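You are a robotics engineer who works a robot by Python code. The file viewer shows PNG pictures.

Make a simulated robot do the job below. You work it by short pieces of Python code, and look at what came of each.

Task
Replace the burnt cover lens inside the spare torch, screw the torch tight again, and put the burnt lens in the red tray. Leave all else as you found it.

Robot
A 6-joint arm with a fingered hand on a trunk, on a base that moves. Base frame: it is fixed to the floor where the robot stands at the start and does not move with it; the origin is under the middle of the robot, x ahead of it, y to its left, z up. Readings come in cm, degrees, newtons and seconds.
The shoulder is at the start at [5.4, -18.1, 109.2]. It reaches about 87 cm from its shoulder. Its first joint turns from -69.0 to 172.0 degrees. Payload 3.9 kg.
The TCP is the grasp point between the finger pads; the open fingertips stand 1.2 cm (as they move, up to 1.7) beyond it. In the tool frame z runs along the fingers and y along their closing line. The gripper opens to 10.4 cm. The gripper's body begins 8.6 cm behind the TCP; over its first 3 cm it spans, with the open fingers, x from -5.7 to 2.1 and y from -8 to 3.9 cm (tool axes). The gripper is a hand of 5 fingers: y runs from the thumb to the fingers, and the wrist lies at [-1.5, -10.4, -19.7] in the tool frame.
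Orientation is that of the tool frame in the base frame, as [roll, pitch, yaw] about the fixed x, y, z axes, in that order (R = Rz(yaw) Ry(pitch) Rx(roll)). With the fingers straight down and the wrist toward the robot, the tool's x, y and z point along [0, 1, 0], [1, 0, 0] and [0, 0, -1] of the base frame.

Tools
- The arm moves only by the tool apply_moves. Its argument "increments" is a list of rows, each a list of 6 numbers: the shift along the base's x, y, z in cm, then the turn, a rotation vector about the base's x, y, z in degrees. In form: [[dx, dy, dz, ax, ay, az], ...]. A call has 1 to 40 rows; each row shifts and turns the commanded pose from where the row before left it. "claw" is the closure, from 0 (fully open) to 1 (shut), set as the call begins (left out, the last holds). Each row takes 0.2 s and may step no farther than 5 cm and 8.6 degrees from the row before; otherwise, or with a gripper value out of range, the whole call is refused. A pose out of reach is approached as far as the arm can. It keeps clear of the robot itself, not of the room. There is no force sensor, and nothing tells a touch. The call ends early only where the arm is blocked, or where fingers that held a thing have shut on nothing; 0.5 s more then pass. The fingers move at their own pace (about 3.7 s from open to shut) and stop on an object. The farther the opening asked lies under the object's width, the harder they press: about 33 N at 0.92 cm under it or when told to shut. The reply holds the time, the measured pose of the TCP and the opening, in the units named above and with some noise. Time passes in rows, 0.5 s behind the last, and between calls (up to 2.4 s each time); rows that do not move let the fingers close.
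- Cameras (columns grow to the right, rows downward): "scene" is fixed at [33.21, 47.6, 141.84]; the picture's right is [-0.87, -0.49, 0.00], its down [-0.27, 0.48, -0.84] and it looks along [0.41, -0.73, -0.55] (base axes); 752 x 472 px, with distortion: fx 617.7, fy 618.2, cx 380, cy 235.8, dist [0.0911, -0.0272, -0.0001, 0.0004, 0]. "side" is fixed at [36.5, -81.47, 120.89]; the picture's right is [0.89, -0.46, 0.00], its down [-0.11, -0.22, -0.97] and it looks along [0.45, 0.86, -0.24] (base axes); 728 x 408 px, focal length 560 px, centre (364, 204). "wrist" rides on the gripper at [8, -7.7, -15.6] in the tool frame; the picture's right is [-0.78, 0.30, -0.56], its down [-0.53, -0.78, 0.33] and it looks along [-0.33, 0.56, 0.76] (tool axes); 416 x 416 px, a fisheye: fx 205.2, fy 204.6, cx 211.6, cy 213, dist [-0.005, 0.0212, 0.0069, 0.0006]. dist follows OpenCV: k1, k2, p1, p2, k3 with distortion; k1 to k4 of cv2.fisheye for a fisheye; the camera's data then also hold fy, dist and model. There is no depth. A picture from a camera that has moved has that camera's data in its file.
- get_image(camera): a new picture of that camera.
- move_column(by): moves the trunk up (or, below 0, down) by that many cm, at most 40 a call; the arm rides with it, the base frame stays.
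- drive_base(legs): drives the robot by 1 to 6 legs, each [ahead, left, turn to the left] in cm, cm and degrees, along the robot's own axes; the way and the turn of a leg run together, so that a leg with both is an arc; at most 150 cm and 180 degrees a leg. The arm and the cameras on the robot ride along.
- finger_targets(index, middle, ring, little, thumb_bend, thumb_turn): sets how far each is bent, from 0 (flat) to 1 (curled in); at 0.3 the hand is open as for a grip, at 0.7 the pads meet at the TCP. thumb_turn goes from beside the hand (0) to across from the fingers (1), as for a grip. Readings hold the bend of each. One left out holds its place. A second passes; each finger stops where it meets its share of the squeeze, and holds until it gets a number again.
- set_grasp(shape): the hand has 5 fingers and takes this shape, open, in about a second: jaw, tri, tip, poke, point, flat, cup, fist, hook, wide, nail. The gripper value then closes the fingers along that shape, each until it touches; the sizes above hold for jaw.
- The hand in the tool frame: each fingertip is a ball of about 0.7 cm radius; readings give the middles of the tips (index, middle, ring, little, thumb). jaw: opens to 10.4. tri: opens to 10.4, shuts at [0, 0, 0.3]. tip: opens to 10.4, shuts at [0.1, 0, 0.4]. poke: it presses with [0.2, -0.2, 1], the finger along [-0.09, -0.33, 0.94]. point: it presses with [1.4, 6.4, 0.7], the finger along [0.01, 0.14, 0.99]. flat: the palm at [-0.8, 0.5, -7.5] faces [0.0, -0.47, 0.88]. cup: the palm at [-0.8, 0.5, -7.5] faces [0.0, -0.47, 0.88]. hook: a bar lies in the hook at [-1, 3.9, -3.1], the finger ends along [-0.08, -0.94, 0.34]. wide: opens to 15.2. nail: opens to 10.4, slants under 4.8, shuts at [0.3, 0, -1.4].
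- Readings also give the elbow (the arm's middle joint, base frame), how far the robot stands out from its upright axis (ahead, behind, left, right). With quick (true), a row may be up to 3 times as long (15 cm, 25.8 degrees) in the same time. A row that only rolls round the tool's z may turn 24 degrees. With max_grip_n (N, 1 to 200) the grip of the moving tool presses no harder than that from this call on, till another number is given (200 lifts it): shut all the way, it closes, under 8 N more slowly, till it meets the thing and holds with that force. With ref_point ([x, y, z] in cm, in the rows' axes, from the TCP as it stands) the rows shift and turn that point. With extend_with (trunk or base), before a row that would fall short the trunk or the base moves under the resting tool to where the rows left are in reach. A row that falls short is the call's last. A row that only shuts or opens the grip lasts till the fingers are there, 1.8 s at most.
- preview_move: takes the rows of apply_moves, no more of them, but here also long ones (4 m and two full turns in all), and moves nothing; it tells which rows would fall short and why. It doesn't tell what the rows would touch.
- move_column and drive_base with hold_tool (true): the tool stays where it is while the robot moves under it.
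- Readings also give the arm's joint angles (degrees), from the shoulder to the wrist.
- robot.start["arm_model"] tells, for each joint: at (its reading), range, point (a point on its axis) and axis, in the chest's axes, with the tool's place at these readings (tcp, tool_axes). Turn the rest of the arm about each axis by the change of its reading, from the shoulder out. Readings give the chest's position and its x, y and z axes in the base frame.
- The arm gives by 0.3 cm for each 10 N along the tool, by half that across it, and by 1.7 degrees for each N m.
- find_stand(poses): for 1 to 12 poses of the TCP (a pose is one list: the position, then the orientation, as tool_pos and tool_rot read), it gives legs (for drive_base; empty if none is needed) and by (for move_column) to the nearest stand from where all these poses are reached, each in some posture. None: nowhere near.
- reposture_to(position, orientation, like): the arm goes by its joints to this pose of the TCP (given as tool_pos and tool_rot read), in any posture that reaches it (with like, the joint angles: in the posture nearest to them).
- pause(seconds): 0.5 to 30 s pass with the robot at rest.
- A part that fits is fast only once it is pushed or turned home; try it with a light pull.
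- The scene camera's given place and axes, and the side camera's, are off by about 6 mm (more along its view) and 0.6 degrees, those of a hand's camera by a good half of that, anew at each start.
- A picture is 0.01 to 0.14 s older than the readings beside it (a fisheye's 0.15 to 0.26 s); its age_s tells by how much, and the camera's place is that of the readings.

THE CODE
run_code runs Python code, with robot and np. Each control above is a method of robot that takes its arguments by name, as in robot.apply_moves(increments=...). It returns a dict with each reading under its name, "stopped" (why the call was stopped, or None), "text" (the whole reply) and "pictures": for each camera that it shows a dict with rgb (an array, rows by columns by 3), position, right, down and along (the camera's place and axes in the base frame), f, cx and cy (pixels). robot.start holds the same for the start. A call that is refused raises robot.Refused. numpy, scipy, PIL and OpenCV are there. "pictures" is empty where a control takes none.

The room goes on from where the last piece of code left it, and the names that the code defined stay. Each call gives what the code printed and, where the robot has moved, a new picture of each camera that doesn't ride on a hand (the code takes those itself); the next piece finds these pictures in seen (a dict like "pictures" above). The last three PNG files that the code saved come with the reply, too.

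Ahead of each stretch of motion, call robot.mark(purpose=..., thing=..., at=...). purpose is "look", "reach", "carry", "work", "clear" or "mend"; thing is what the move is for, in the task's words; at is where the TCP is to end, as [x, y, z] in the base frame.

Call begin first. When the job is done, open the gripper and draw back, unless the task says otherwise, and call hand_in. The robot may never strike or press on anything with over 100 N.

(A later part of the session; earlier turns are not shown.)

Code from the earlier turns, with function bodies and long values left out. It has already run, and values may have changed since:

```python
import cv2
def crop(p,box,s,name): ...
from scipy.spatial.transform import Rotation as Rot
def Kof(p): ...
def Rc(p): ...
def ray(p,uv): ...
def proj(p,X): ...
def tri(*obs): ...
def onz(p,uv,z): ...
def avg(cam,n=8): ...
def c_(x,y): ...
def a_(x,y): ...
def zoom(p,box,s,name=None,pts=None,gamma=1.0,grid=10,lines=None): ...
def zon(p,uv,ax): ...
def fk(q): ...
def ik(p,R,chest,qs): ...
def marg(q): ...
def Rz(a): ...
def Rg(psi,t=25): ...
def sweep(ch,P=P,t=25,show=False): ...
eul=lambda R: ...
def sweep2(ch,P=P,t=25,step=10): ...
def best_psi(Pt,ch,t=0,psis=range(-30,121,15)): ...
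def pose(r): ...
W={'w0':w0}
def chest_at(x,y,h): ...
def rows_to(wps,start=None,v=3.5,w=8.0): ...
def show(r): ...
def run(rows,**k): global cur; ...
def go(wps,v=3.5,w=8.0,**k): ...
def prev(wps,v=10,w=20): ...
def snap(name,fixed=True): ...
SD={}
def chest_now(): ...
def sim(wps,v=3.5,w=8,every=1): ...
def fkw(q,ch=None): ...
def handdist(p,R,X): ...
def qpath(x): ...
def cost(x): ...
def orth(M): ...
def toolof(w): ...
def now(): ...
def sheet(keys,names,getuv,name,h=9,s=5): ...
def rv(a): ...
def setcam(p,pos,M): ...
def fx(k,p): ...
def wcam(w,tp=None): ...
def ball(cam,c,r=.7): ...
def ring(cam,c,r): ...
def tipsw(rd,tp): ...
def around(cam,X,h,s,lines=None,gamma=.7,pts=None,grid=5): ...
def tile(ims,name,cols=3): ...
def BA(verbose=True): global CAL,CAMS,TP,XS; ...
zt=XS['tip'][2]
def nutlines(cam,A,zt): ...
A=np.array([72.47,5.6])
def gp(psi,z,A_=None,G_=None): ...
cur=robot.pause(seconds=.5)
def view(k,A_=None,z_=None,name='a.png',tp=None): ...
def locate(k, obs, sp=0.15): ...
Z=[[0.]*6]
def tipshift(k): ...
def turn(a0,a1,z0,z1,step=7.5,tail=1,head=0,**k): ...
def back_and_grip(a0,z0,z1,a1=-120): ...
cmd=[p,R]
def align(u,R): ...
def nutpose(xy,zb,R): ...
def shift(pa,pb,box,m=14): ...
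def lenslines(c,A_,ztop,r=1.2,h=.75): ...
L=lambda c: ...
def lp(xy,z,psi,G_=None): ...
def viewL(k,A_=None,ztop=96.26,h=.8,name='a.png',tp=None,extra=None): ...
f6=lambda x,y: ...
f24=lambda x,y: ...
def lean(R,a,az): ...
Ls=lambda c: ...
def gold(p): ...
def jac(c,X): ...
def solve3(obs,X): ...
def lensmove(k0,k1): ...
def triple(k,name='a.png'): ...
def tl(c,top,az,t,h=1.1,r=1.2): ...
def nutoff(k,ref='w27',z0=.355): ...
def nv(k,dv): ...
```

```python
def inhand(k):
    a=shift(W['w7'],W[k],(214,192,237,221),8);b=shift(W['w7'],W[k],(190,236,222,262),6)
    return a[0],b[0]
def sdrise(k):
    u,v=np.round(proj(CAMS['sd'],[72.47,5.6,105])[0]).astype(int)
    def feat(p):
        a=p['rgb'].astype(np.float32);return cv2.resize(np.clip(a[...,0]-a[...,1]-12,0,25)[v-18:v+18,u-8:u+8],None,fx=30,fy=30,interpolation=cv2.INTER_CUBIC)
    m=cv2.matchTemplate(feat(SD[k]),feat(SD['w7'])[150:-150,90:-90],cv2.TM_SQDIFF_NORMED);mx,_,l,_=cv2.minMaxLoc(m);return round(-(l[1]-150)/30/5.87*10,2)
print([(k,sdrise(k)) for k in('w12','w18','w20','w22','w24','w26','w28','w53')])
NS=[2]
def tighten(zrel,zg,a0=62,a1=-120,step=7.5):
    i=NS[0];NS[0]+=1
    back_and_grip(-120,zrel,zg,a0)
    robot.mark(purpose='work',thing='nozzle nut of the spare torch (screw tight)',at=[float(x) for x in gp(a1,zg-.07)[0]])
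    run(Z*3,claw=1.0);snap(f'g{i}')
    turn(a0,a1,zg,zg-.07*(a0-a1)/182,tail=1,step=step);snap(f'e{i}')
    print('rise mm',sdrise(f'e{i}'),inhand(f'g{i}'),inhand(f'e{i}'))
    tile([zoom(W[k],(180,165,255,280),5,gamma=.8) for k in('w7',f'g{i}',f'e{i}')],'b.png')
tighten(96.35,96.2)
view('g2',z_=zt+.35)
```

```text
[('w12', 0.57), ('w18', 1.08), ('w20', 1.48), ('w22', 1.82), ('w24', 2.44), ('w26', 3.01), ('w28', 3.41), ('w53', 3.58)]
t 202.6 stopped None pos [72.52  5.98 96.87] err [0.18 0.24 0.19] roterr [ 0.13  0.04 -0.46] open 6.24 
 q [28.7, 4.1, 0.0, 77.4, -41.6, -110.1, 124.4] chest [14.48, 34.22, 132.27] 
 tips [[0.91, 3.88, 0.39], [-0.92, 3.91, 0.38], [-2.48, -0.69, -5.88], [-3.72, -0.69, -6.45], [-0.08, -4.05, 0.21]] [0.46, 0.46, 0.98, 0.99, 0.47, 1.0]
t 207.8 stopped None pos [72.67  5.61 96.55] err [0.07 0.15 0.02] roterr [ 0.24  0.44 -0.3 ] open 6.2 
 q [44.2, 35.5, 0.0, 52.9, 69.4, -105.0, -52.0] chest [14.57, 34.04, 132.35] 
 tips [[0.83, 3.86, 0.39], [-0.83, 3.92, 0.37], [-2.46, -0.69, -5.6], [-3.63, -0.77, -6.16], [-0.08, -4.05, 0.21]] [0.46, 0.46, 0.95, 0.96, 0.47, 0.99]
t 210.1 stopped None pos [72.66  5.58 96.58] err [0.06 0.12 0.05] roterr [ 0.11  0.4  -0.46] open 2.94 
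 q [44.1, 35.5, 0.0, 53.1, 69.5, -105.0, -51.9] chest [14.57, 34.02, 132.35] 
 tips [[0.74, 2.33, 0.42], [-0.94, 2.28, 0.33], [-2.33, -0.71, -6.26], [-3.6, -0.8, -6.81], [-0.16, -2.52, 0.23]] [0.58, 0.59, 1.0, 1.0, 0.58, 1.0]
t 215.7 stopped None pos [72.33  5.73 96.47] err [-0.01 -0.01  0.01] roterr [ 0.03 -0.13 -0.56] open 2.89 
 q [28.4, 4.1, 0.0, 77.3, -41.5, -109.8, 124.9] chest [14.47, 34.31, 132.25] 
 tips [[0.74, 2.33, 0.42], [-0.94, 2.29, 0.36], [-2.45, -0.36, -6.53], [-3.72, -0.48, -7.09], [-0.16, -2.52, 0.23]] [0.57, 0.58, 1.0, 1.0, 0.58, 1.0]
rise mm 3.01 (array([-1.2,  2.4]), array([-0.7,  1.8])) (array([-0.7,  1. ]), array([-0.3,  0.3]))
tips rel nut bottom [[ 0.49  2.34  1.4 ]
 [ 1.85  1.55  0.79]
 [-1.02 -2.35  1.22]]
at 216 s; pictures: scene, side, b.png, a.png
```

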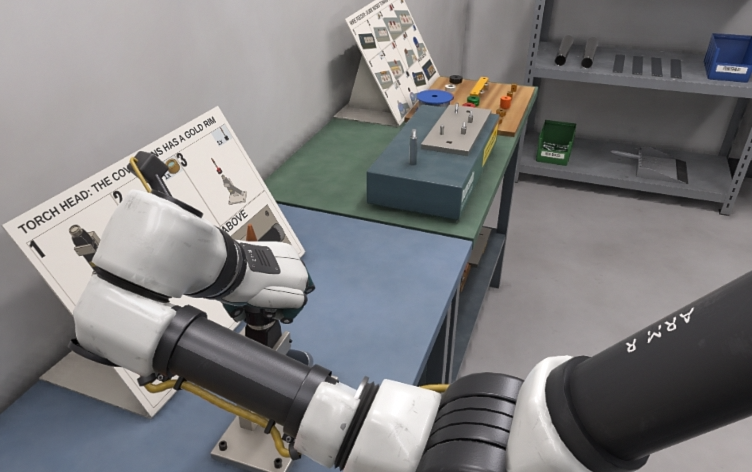

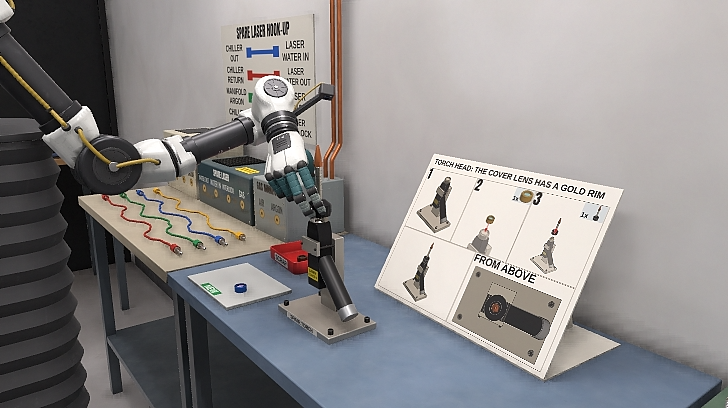

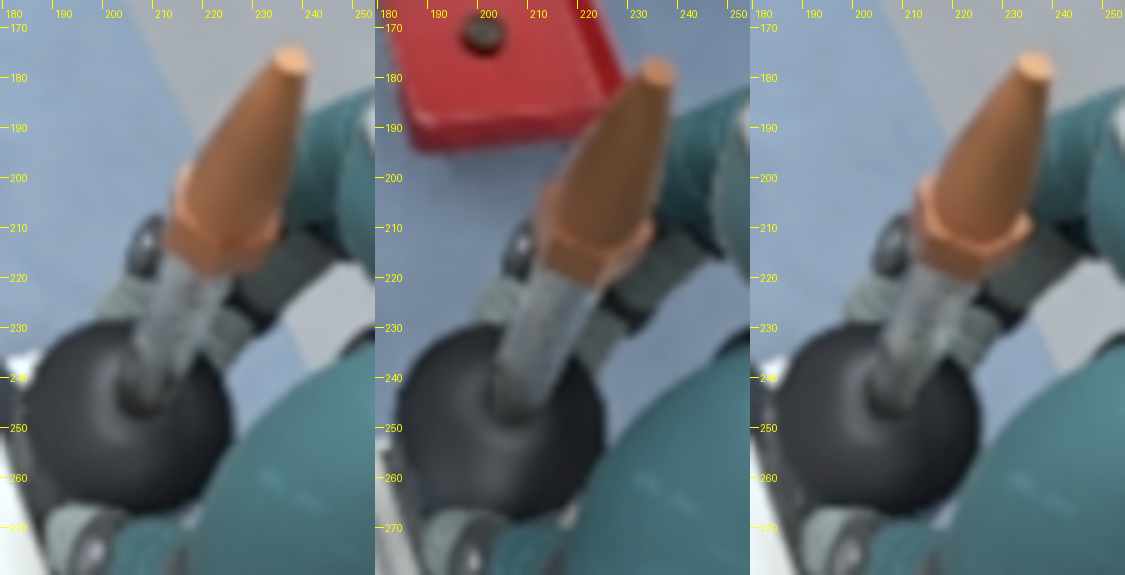

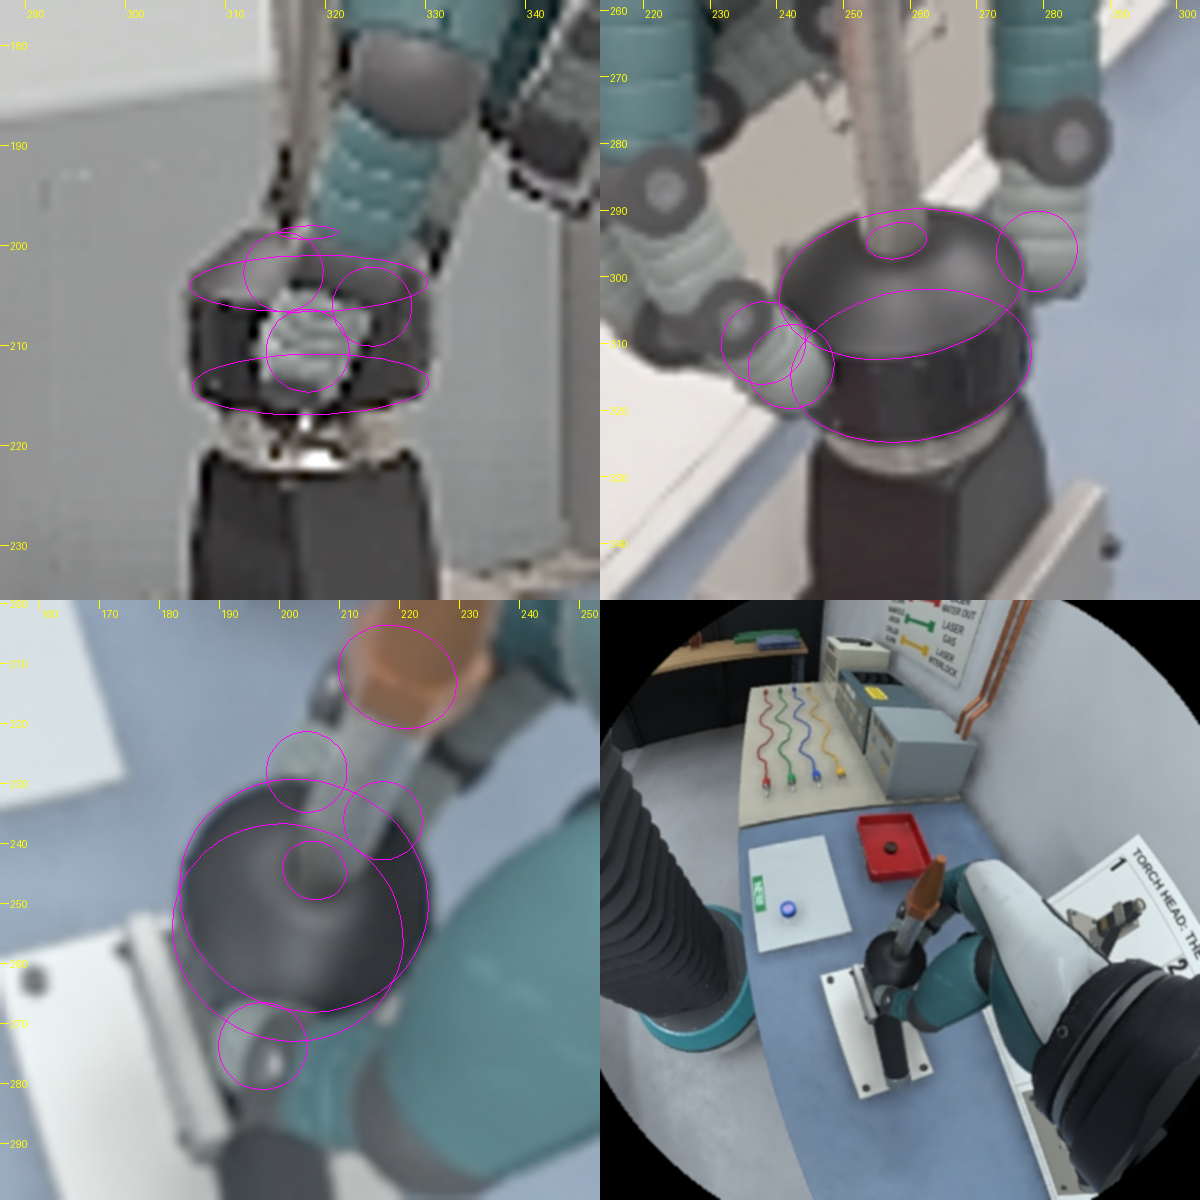

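```python
zg=96.2;last=3.01
for i in range(3):
    tighten(zg-.06,zg-.05);zg-=.05
    rr=sdrise(f'e{NS[0]-1}')
    if not .2<last-rr<.85 or cur['stopped']: print('check');break
    last=rr
view(f'g{NS[0]-1}',z_=zt+.2)
```

```text
t 217.4 stopped None pos [72.33  5.75 96.48] err [-0.01  0.01  0.01] roterr [-0.05 -0.09 -0.4 ] open 6.33 
 q [28.5, 4.2, 0.0, 77.2, -41.5, -109.7, 124.8] chest [14.47, 34.36, 132.25] 
 tips [[0.89, 3.81, 0.39], [-0.81, 3.85, 0.4], [-2.51, -0.69, -5.61], [-3.65, -0.8, -6.22], [0.04, -3.87, 0.31]] [0.46, 0.46, 0.95, 0.96, 0.46, 1.0]
t 222.4 stopped None pos [72.63  5.58 96.58] err [0.03 0.12 0.1 ] roterr [ 0.3   0.18 -0.28] open 6.33 
 q [44.4, 35.5, 0.0, 52.5, 69.6, -104.9, -52.5] chest [14.54, 34.1, 132.25] 
 tips [[0.89, 3.81, 0.39], [-0.81, 3.85, 0.4], [-2.48, -0.77, -5.54], [-3.65, -0.8, -6.22], [0.04, -3.87, 0.31]] [0.46, 0.46, 0.95, 0.96, 0.46, 1.0]
t 224.6 stopped None pos [72.63  5.55 96.58] err [0.03 0.09 0.1 ] roterr [ 0.26  0.09 -0.38] open 2.91 
 q [44.3, 35.5, 0.0, 52.7, 69.4, -104.8, -52.3] chest [14.51, 34.09, 132.24] 
 tips [[0.81, 2.35, 0.37], [-0.97, 2.18, 0.46], [-2.38, -0.67, -6.31], [-3.64, -0.82, -6.76], [0.0, -2.55, 0.23]] [0.57, 0.59, 1.0, 1.0, 0.57, 1.0]
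t 230.2 stopped None pos [72.27  5.72 96.4 ] err [-0.07 -0.02 -0.01] roterr [-0.24  0.14 -0.32] open 2.71 
 q [28.3, 4.1, 0.0, 77.2, -41.6, -109.7, 124.7] chest [14.36, 34.4, 132.25] 
 tips [[1.05, 2.33, 0.36], [-0.84, 2.23, 0.42], [-2.46, -0.37, -6.48], [-3.74, -0.5, -7.09], [0.0, -2.55, 0.23]] [0.57, 0.58, 1.0, 1.0, 0.58, 1.0]
rise mm 2.27 (array([-1.5,  1.7]), array([-0.7,  0.7])) (array([-2.,  1.]), array([-1.7,  0.4]))
t 232.6 stopped None pos [72.54  5.73 96.48] err [ 0.2  -0.01  0.06] roterr [-0.08  0.05 -0.24] open 6.14 
 q [28.7, 4.1, 0.0, 76.7, -41.6, -109.6, 124.7] chest [14.42, 34.29, 132.11] 
 tips [[0.88, 3.8, 0.48], [-0.85, 3.73, 0.4], [-2.48, -0.72, -5.61], [-3.63, -0.85, -6.24], [0.0, -4.04, 0.26]] [0.46, 0.46, 0.95, 0.96, 0.47, 1.0]
t 237.6 stopped None pos [72.83  5.68 96.52] err [0.23 0.22 0.09] roterr [ 0.32  0.4  -0.04] open 6.12 
 q [45.1, 35.2, 0.0, 51.4, 68.9, -105.2, -53.1] chest [14.45, 34.17, 132.29] 
 tips [[0.88, 3.8, 0.48], [-0.85, 3.73, 0.4], [-2.48, -0.72, -5.61], [-3.63, -0.85, -6.24], [0.0, -4.04, 0.26]] [0.46, 0.46, 0.95, 0.96, 0.47, 1.0]
t 240.5 stopped None pos [72.85  5.43 96.49] err [ 0.25 -0.03  0.06] roterr [-0.05  0.48 -0.28] open 2.92 
 q [44.9, 35.3, 0.0, 51.9, 68.8, -105.1, -52.7] chest [14.66, 34.09, 132.3] 
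 tips [[0.91, 2.39, 0.37], [-0.92, 2.28, 0.49], [-2.56, -0.47, -6.59], [-3.67, -0.59, -7.06], [-0.03, -2.56, 0.27]] [0.57, 0.58, 1.0, 1.0, 0.56, 1.0]
t 246.4 stopped None pos [72.22  5.77 96.46] err [-0.12  0.03  0.1 ] roterr [ 0.13  0.04 -0.36] open 2.72 
 q [28.3, 4.1, 0.0, 77.2, -41.5, -109.6, 124.8] chest [14.42, 34.31, 132.18] 
 tips [[0.82, 2.39, 0.37], [-1.12, 2.18, 0.45], [-2.49, -0.31, -6.55], [-3.69, -0.55, -7.05], [-0.04, -2.34, 0.31]] [0.57, 0.59, 1.0, 1.0, 0.58, 1.0]
rise mm 1.93 (array([-4.2,  1.5]), array([-2.2,  0.7])) (array([-1.1,  1.4]), array([-1.1,  0.6]))
t 248.7 stopped None pos [72.55  5.9  96.64] err [0.21 0.16 0.27] roterr [ 0.13  0.04 -0.36] open 6.16 
 q [28.9, 4.1, 0.0, 76.6, -41.5, -109.6, 124.8] chest [14.42, 34.44, 132.31] 
 tips [[0.91, 3.79, 0.38], [-0.75, 3.9, 0.43], [-2.52, -0.78, -5.45], [-3.58, -0.95, -6.28], [-0.03, -3.93, 0.28]] [0.46, 0.46, 0.95, 0.97, 0.47, 1.0]
t 253.9 stopped None pos [72.88  5.43 96.35] err [ 0.28 -0.03 -0.03] roterr [-0.07  0.26 -0.22] open 6.16 
 q [45.4, 35.2, 0.0, 51.1, 68.3, -105.1, -53.3] chest [14.45, 34.17, 132.31] 
 tips [[0.91, 3.79, 0.38], [-0.75, 3.9, 0.43], [-2.52, -0.78, -5.45], [-3.58, -0.95, -6.28], [-0.03, -3.93, 0.28]] [0.46, 0.46, 0.95, 0.97, 0.47, 1.0]
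t 256.9 stopped None pos [72.87  5.46 96.31] err [ 0.27 -0.   -0.07] roterr [-0.35  0.3  -0.4 ] open 2.62 
 q [44.5, 35.4, 0.0, 52.6, 68.7, -104.9, -52.3] chest [14.61, 34.13, 132.23] 
 tips [[0.96, 2.38, 0.36], [-1.1, 2.17, 0.39], [-2.55, -0.55, -6.52], [-3.66, -0.64, -7.01], [-0.1, -2.36, 0.3]] [0.57, 0.59, 1.0, 1.0, 0.58, 1.0]
t 262.3 stopped None pos [72.15  5.96 96.51] err [-0.19  0.22  0.2 ] roterr [-0.11  0.18 -0.18] open 2.64 
 q [28.3, 4.1, 0.0, 77.3, -41.7, -109.9, 124.6] chest [14.42, 34.4, 132.3] 
 tips [[0.77, 2.35, 0.32], [-1.1, 2.17, 0.39], [-2.46, -0.33, -6.58], [-3.76, -0.47, -6.98], [-0.22, -2.37, 0.22]] [0.57, 0.59, 1.0, 1.0, 0.58, 1.0]
rise mm 1.42 (array([-5.6,  1.4]), array([-3.9,  0. ])) (array([-3. ,  1.5]), array([-2.4,  0.4]))
tips rel nut bottom [[ 0.67  2.38  1.57]
 [ 2.21  1.3   0.71]
 [-0.71 -2.27  1.23]]
at 262 s; pictures: scene, side, b.png, a.png
```

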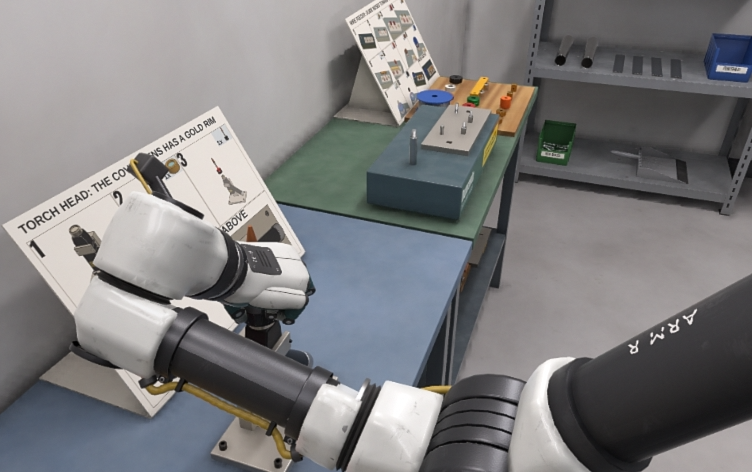

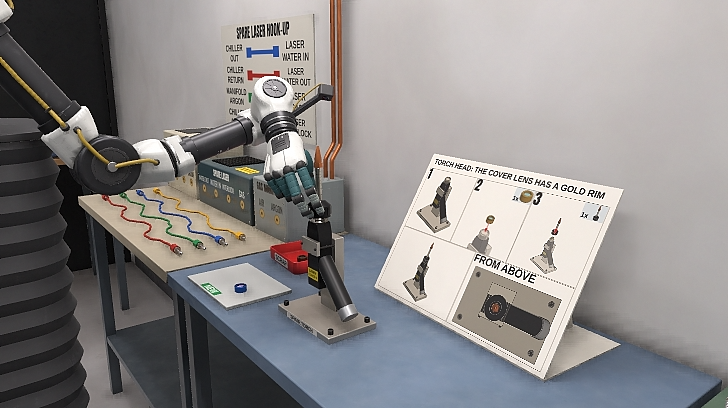

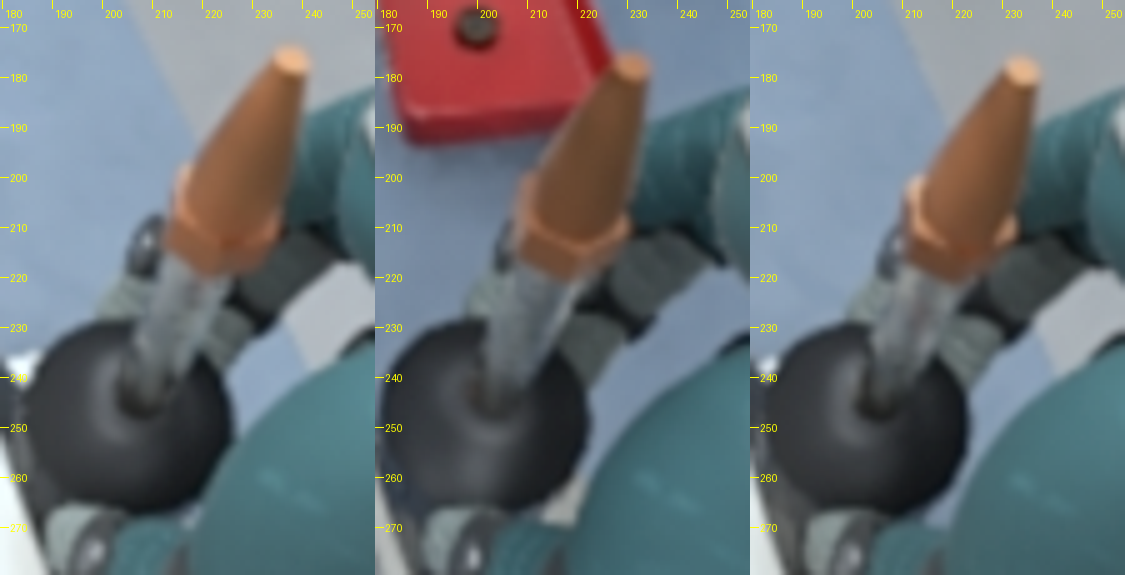

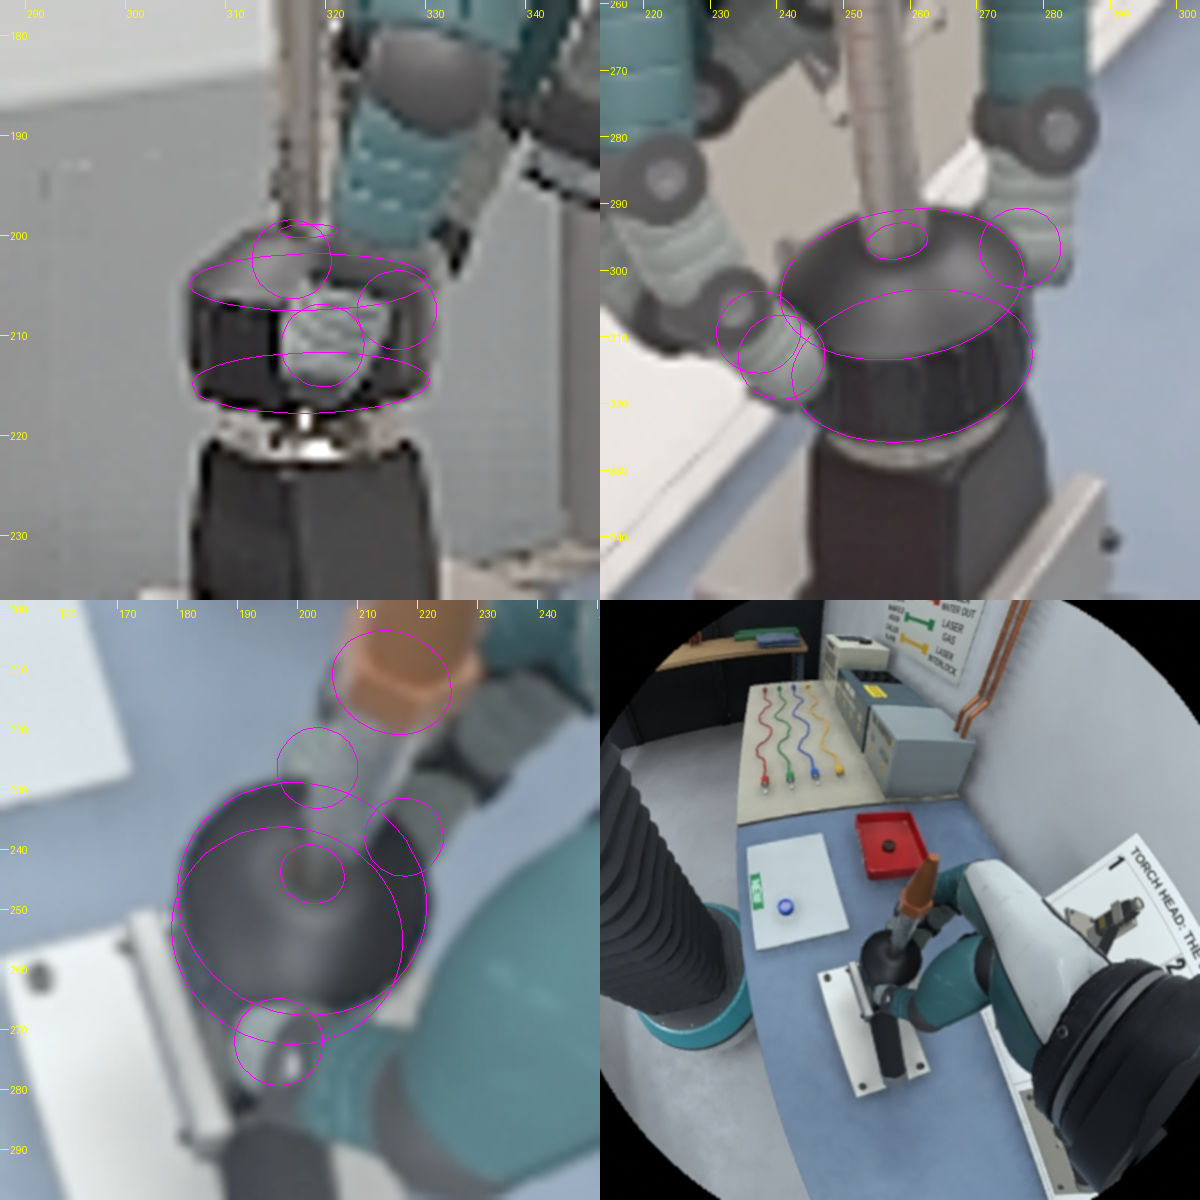

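```python
def handoff(k):
    a,b=inhand(k);c=wcam(W[k])
    J=np.vstack([jac(c,np.r_[A,103.5]),jac(c,np.r_[A,97])]);s=-np.linalg.lstsq(np.vstack([J,[0,0,4]]),np.r_[a,b,-.4],rcond=None)[0];print(k,a,b,'hand off mm',s*10);return s
for k in('g2','g3','g4','g5'): handoff(k)
cmd[0]=cmd[0]+np.array([.28,.04,.08])
for i in range(2):
    tighten(zg-.03,zg-.05);zg-=.05
    rr=sdrise(f'e{NS[0]-1}');s=handoff(f'g{NS[0]-1}')
    if not .2<last-rr<.85 or cur['stopped']: print('check');break
    last=rr;cmd[0]=cmd[0]+np.r_[np.clip(s[:2],-.2,.2)*.8,0]
view(f'g{NS[0]-1}',z_=zt+.1)
```

```text
g2 [-1.2  2.4] [-0.7  1.8] hand off mm [0.88 1.34 0.97]
g3 [-1.5  1.7] [-0.7  0.7] hand off mm [0.71 0.31 1.42]
g4 [-4.2  1.5] [-2.2  0.7] hand off mm [2.43 0.03 1.48]
g5 [-5.6  1.4] [-3.9  0. ] hand off mm [ 3.5  -0.5   1.73]
t 264.1 stopped None pos [72.27  5.81 96.49] err [-0.07  0.07  0.14] roterr [ 0.32 -0.18 -0.24] open 6.22 
 q [28.3, 4.2, 0.0, 77.5, -41.2, -109.7, 124.8] chest [14.47, 34.34, 132.25] 
 tips [[0.85, 3.8, 0.38], [-0.89, 3.79, 0.4], [-2.46, -0.71, -5.57], [-3.58, -0.79, -6.19], [-0.05, -3.97, 0.27]] [0.46, 0.46, 0.96, 0.96, 0.46, 1.0]
t 269.0 stopped None pos [72.57  5.36 96.7 ] err [-0.03 -0.1   0.37] roterr [ 0.19  0.35 -0.1 ] open 6.22 
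 q [44.1, 35.8, 0.0, 53.0, 69.9, -105.2, -52.3] chest [14.5, 34.24, 132.35] 
 tips [[0.85, 3.8, 0.38], [-0.89, 3.79, 0.4], [-2.4, -0.69, -5.47], [-3.58, -0.79, -6.19], [-0.05, -3.97, 0.27]] [0.46, 0.46, 0.95, 0.96, 0.46, 1.0]
t 271.4 stopped None pos [72.53  5.5  96.56] err [-0.07  0.04  0.23] roterr [ 0.35  0.27 -0.28] open 3.1 
 q [44.0, 35.8, 0.0, 53.0, 70.0, -105.0, -52.3] chest [14.52, 34.23, 132.34] 
 tips [[0.92, 2.52, 0.42], [-0.85, 2.42, 0.43], [-2.5, -0.65, -6.39], [-3.57, -0.73, -6.84], [0.0, -2.36, 0.29]] [0.56, 0.57, 1.0, 1.0, 0.57, 1.0]
t 277.0 stopped None pos [72.29  5.85 96.51] err [-0.05  0.11  0.25] roterr [-0.41 -0.34 -0.68] open 2.88 
 q [28.3, 4.1, 0.0, 77.4, -41.9, -109.7, 125.1] chest [14.54, 34.55, 132.37] 
 tips [[0.79, 2.41, 0.37], [-0.98, 2.31, 0.43], [-2.52, -0.35, -6.6], [-3.68, -0.64, -7.15], [-0.09, -2.39, 0.27]] [0.57, 0.58, 1.0, 1.0, 0.58, 1.0]
rise mm 1.14 (array([-1.2,  1.2]), array([-0.6,  0.1])) (array([-0.8,  2. ]), array([-0.5,  1.3]))
g6 [-1.2  1.2] [-0.6  0.1] hand off mm [ 0.41 -0.21  1.52]
t 278.5 stopped None pos [72.31  5.62 96.46] err [-0.03 -0.12  0.16] roterr [-0.12 -0.39 -0.46] open 6.4 
 q [28.2, 4.2, 0.0, 77.5, -41.6, -109.6, 125.0] chest [14.38, 34.35, 132.24] 
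 tips [[0.8, 3.81, 0.44], [-0.85, 3.98, 0.39], [-2.54, -0.7, -5.59], [-3.63, -0.82, -6.3], [-0.07, -3.95, 0.35]] [0.46, 0.46, 0.95, 0.97, 0.45, 0.99]
t 283.6 stopped None pos [72.54  5.48 96.51] err [-0.06  0.02  0.23] roterr [ 0.13  0.05 -0.24] open 6.37 
 q [43.7, 35.9, 0.0, 53.6, 70.0, -104.9, -52.0] chest [14.48, 34.16, 132.25] 
 tips [[0.8, 3.81, 0.44], [-0.85, 3.98, 0.39], [-2.54, -0.7, -5.59], [-3.65, -0.77, -6.18], [-0.07, -3.89, 0.26]] [0.46, 0.46, 0.95, 0.96, 0.45, 0.99]
t 286.0 stopped None pos [72.62  5.45 96.49] err [ 0.02 -0.01  0.21] roterr [ 0.21  0.   -0.48] open 3.2 
 q [43.6, 35.9, 0.0, 53.7, 70.2, -104.7, -52.0] chest [14.49, 34.17, 132.26] 
 tips [[0.91, 2.48, 0.46], [-0.96, 2.41, 0.4], [-2.52, -0.51, -6.33], [-3.53, -0.66, -6.93], [0.06, -2.4, 0.29]] [0.56, 0.57, 1.0, 1.0, 0.57, 1.0]
t 291.7 stopped None pos [72.34  5.81 96.46] err [-0.    0.07  0.25] roterr [-0.44 -0.21 -0.32] open 2.83 
 q [28.2, 4.1, 0.0, 77.4, -42.0, -109.5, 124.9] chest [14.55, 34.43, 132.26] 
 tips [[0.88, 2.41, 0.28], [-1.05, 2.3, 0.41], [-2.47, -0.43, -6.63], [-3.69, -0.42, -7.11], [0.06, -2.4, 0.29]] [0.57, 0.58, 1.0, 1.0, 0.58, 1.0]
rise mm 0.34 (array([-1.2,  1.3]), array([-1. ,  0.5])) (array([-1.3,  1.8]), array([-0.8,  1. ]))
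g7 [-1.2  1.3] [-1.   0.5] hand off mm [0.69 0.16 1.18]
tips rel nut bottom [[ 0.46  2.45  1.57]
 [ 1.95  1.56  0.87]
 [-1.12 -2.25  1.37]]
at 292 s; pictures: scene, side, b.png, a.png
```

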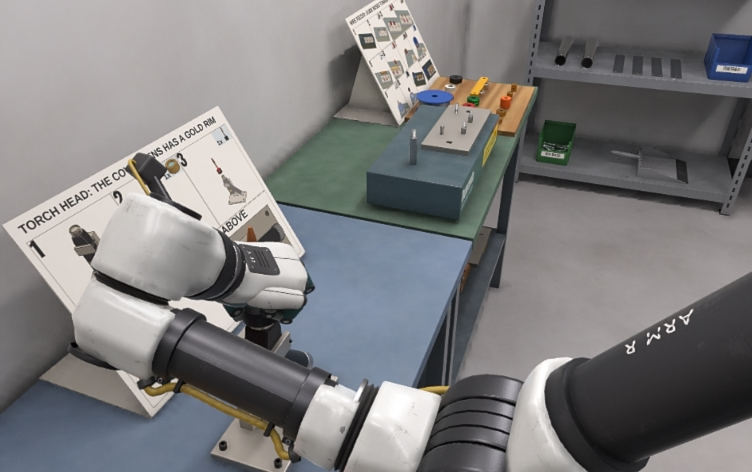

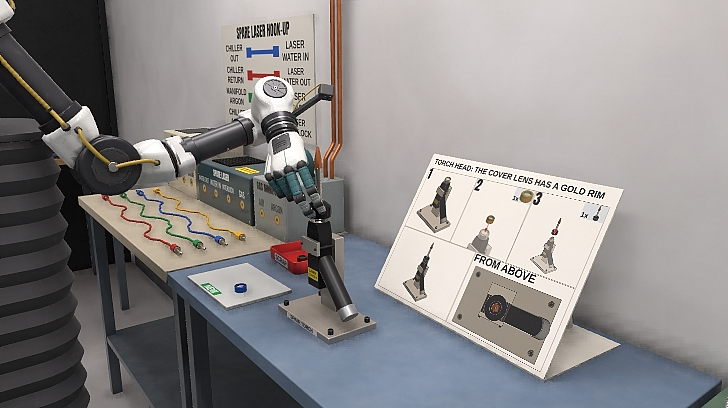

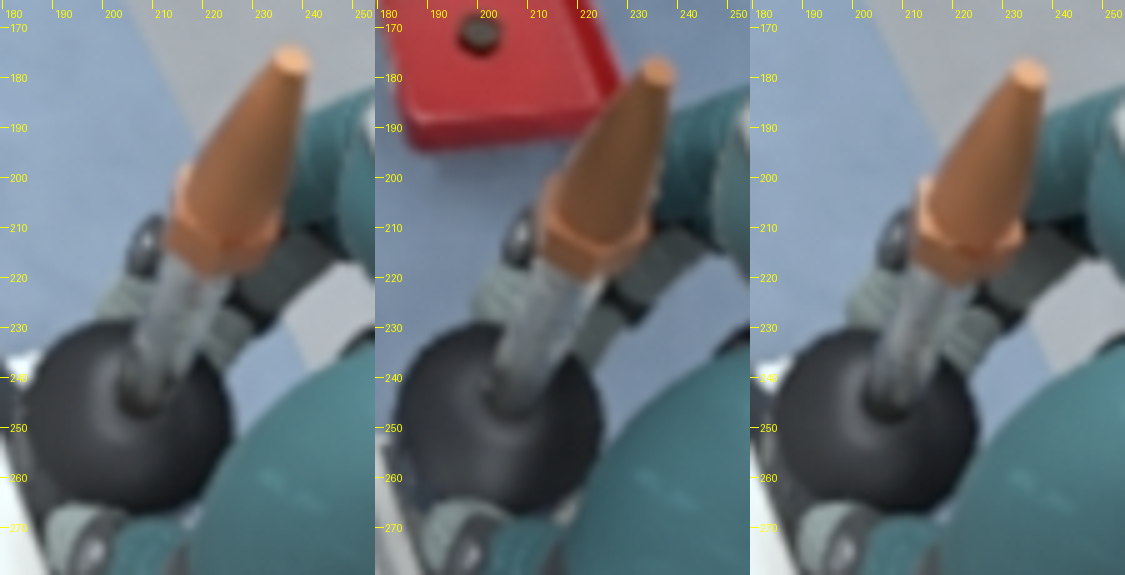

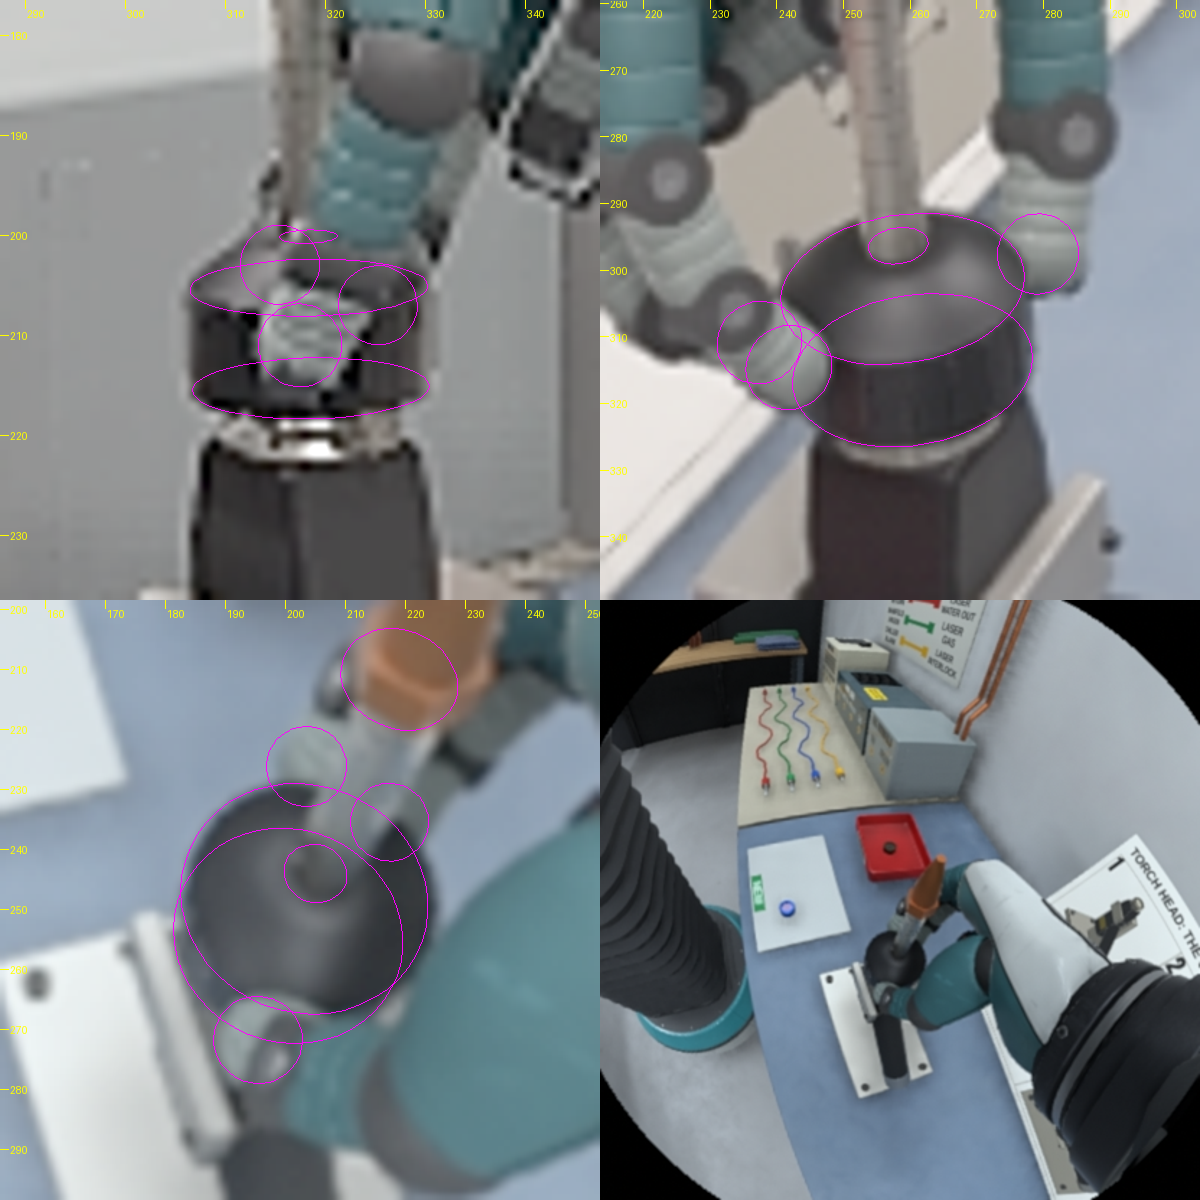

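```python
print(zg)
tighten(zg-.03,95.72,a0=65,a1=-60)
view('e8')
```

```text
95.95000000000002
t 293.4 stopped None pos [72.08  5.56 96.52] err [-0.26 -0.18  0.27] roterr [-0.03  0.13 -0.44] open 6.17 
 q [28.3, 4.3, 0.0, 77.6, -41.4, -110.0, 124.5] chest [14.48, 34.38, 132.32] 
 tips [[0.89, 3.82, 0.36], [-0.89, 3.88, 0.43], [-2.5, -0.67, -5.57], [-3.75, -0.8, -6.24], [-0.04, -3.89, 0.24]] [0.46, 0.47, 0.95, 0.96, 0.46, 0.99]
t 298.7 stopped None pos [72.58  5.49 96.32] err [-0.03  0.02  0.27] roterr [ 0.13  0.27 -0.4 ] open 6.17 
 q [46.4, 34.7, 0.0, 49.1, 67.4, -106.6, -56.3] chest [14.58, 33.95, 132.23] 
 tips [[0.89, 3.82, 0.36], [-0.89, 3.88, 0.43], [-2.5, -0.67, -5.57], [-3.75, -0.8, -6.24], [-0.04, -3.89, 0.24]] [0.46, 0.46, 0.95, 0.96, 0.46, 0.99]
t 301.3 stopped None pos [72.62  5.46 96.3 ] err [ 0.01 -0.01  0.25] roterr [ 0.25  0.32 -0.64] open 3.02 
 q [46.6, 34.7, 0.0, 48.9, 67.4, -106.5, -56.4] chest [14.48, 34.11, 132.16] 
 tips [[1.06, 2.61, 0.44], [-0.91, 2.48, 0.4], [-2.48, -0.57, -6.37], [-3.6, -0.67, -6.97], [0.02, -2.19, 0.19]] [0.56, 0.56, 1.0, 1.0, 0.58, 1.0]
t 305.2 stopped None pos [72.24  5.59 96.24] err [-0.04  0.03  0.23] roterr [ 0.02 -0.22 -0.34] open 2.91 
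 q [6.3, 20.3, 0.0, 107.5, -10.1, -82.4, 82.2] chest [14.45, 34.46, 132.31] 
 tips [[0.86, 2.46, 0.34], [-0.87, 2.38, 0.31], [-2.47, -0.44, -6.6], [-3.7, -0.5, -7.04], [0.11, -2.34, 0.22]] [0.57, 0.57, 1.0, 1.0, 0.58, 1.0]
rise mm 8.52 (array([-0.2,  0.4]), array([ 0.3, -1. ])) (array([-1.5,  0.3]), array([-0.7,  0.2]))
tips rel nut bottom [[ 1.78 -1.6   1.54]
 [ 0.36 -2.33  0.86]
 [-1.24  2.2   1.33]]
at 305 s; pictures: scene, side, b.png, a.png
```

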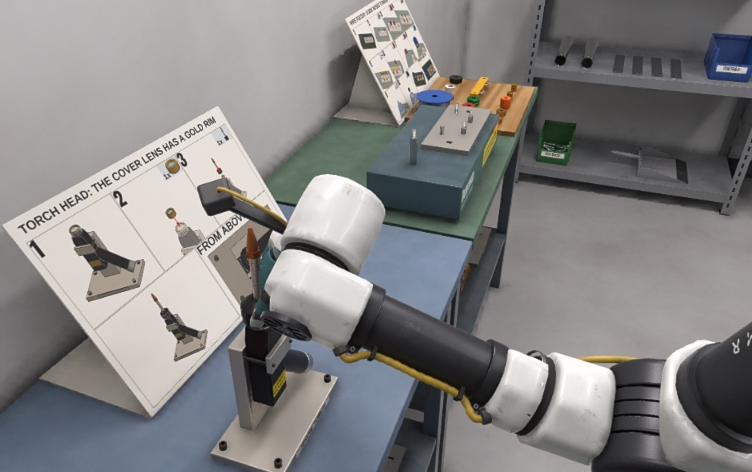

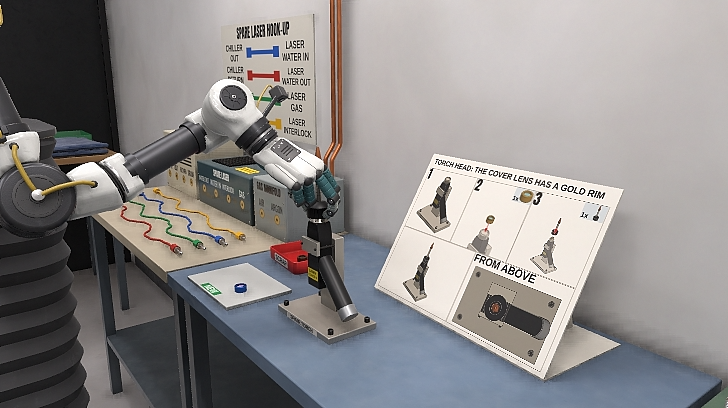

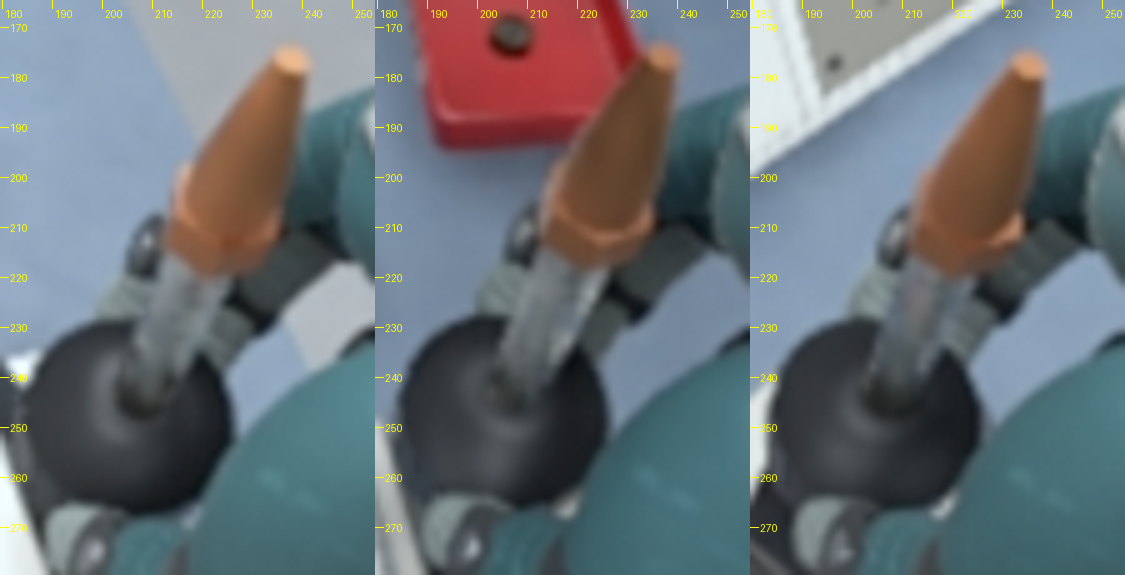

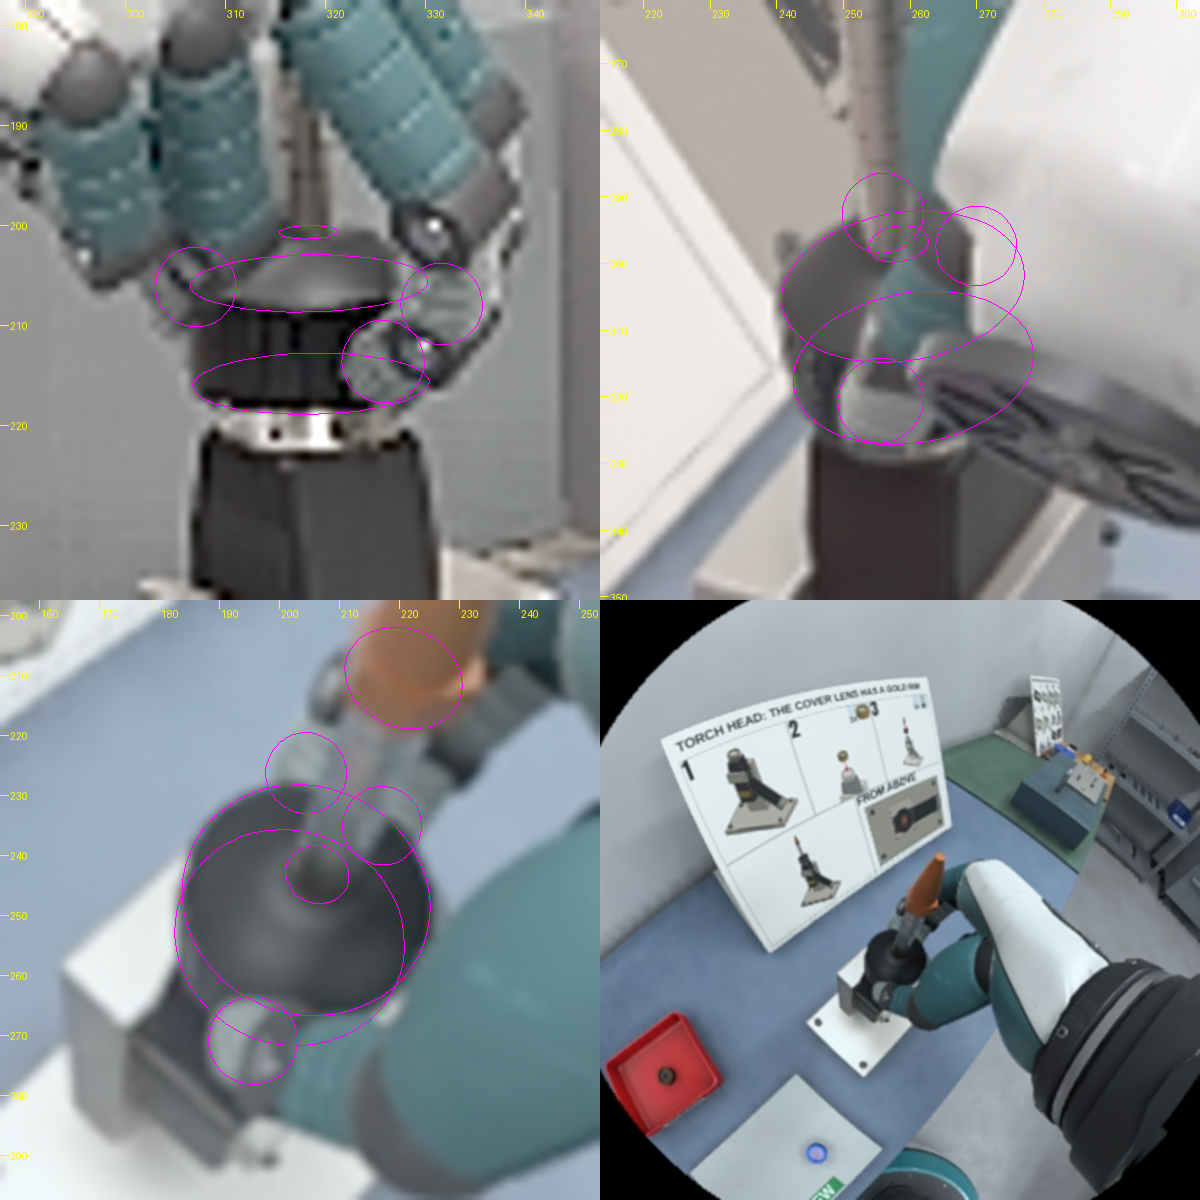

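```python
ks=['e8'];a=-60
for a1 in(-80,-100,-120):
    turn(a,a1,95.67,95.67,step=5,tail=1);a=a1;k=f'f{-a1}';snap(k);ks.append(k)
    ye=Rot.from_matrix(pose(cur)[1]@cmd[1].T).as_rotvec(degrees=True)[2]
    if cur['stopped'] or ye>1.0: break
tile([zoom(W[k],(195,185,245,245),8,gamma=.8,grid=10) for k in ks+['w7']],'b.png',3)
view(ks[-1]);print(sdrise(ks[-1]))
```

```text
t 306.6 stopped None pos [72.23  5.68 96.23] err [-0.05  0.05  0.23] roterr [ 0.19 -0.58 -0.46] open 2.83 
 q [12.7, 11.3, 0.0, 100.5, -26.6, -91.0, 94.2] chest [14.5, 34.44, 132.31] 
 tips [[0.86, 2.46, 0.34], [-0.86, 2.47, 0.38], [-2.47, -0.44, -6.6], [-3.7, -0.5, -7.04], [0.15, -2.45, 0.4]] [0.57, 0.57, 1.0, 1.0, 0.57, 1.0]
t 307.9 stopped None pos [72.25  5.75 96.42] err [-0.05  0.06  0.42] roterr [ 0.04 -0.31 -0.46] open 2.82 
 q [20.1, 6.1, 0.0, 89.9, -37.6, -99.9, 108.5] chest [14.54, 34.41, 132.25] 
 tips [[0.86, 2.46, 0.34], [-0.86, 2.47, 0.38], [-2.47, -0.44, -6.6], [-3.7, -0.5, -7.04], [-0.13, -2.42, 0.39]] [0.57, 0.57, 1.0, 1.0, 0.58, 1.0]
t 309.5 stopped None pos [72.28  5.79 96.39] err [-0.06  0.05  0.39] roterr [ 0.06 -0.26 -0.42] open 2.84 
 q [28.1, 4.2, 0.0, 77.4, -41.3, -109.4, 125.2] chest [14.55, 34.46, 132.25] 
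 tips [[0.76, 2.5, 0.25], [-0.86, 2.47, 0.38], [-2.47, -0.44, -6.6], [-3.7, -0.5, -7.04], [-0.01, -2.29, 0.36]] [0.57, 0.57, 1.0, 1.0, 0.58, 1.0]
tips rel nut bottom [[-0.58 -2.27  1.64]
 [-1.79 -1.52  0.86]
 [ 1.27  2.2   1.25]]
0.06
at 309 s; pictures: scene, side, b.png, a.png
```

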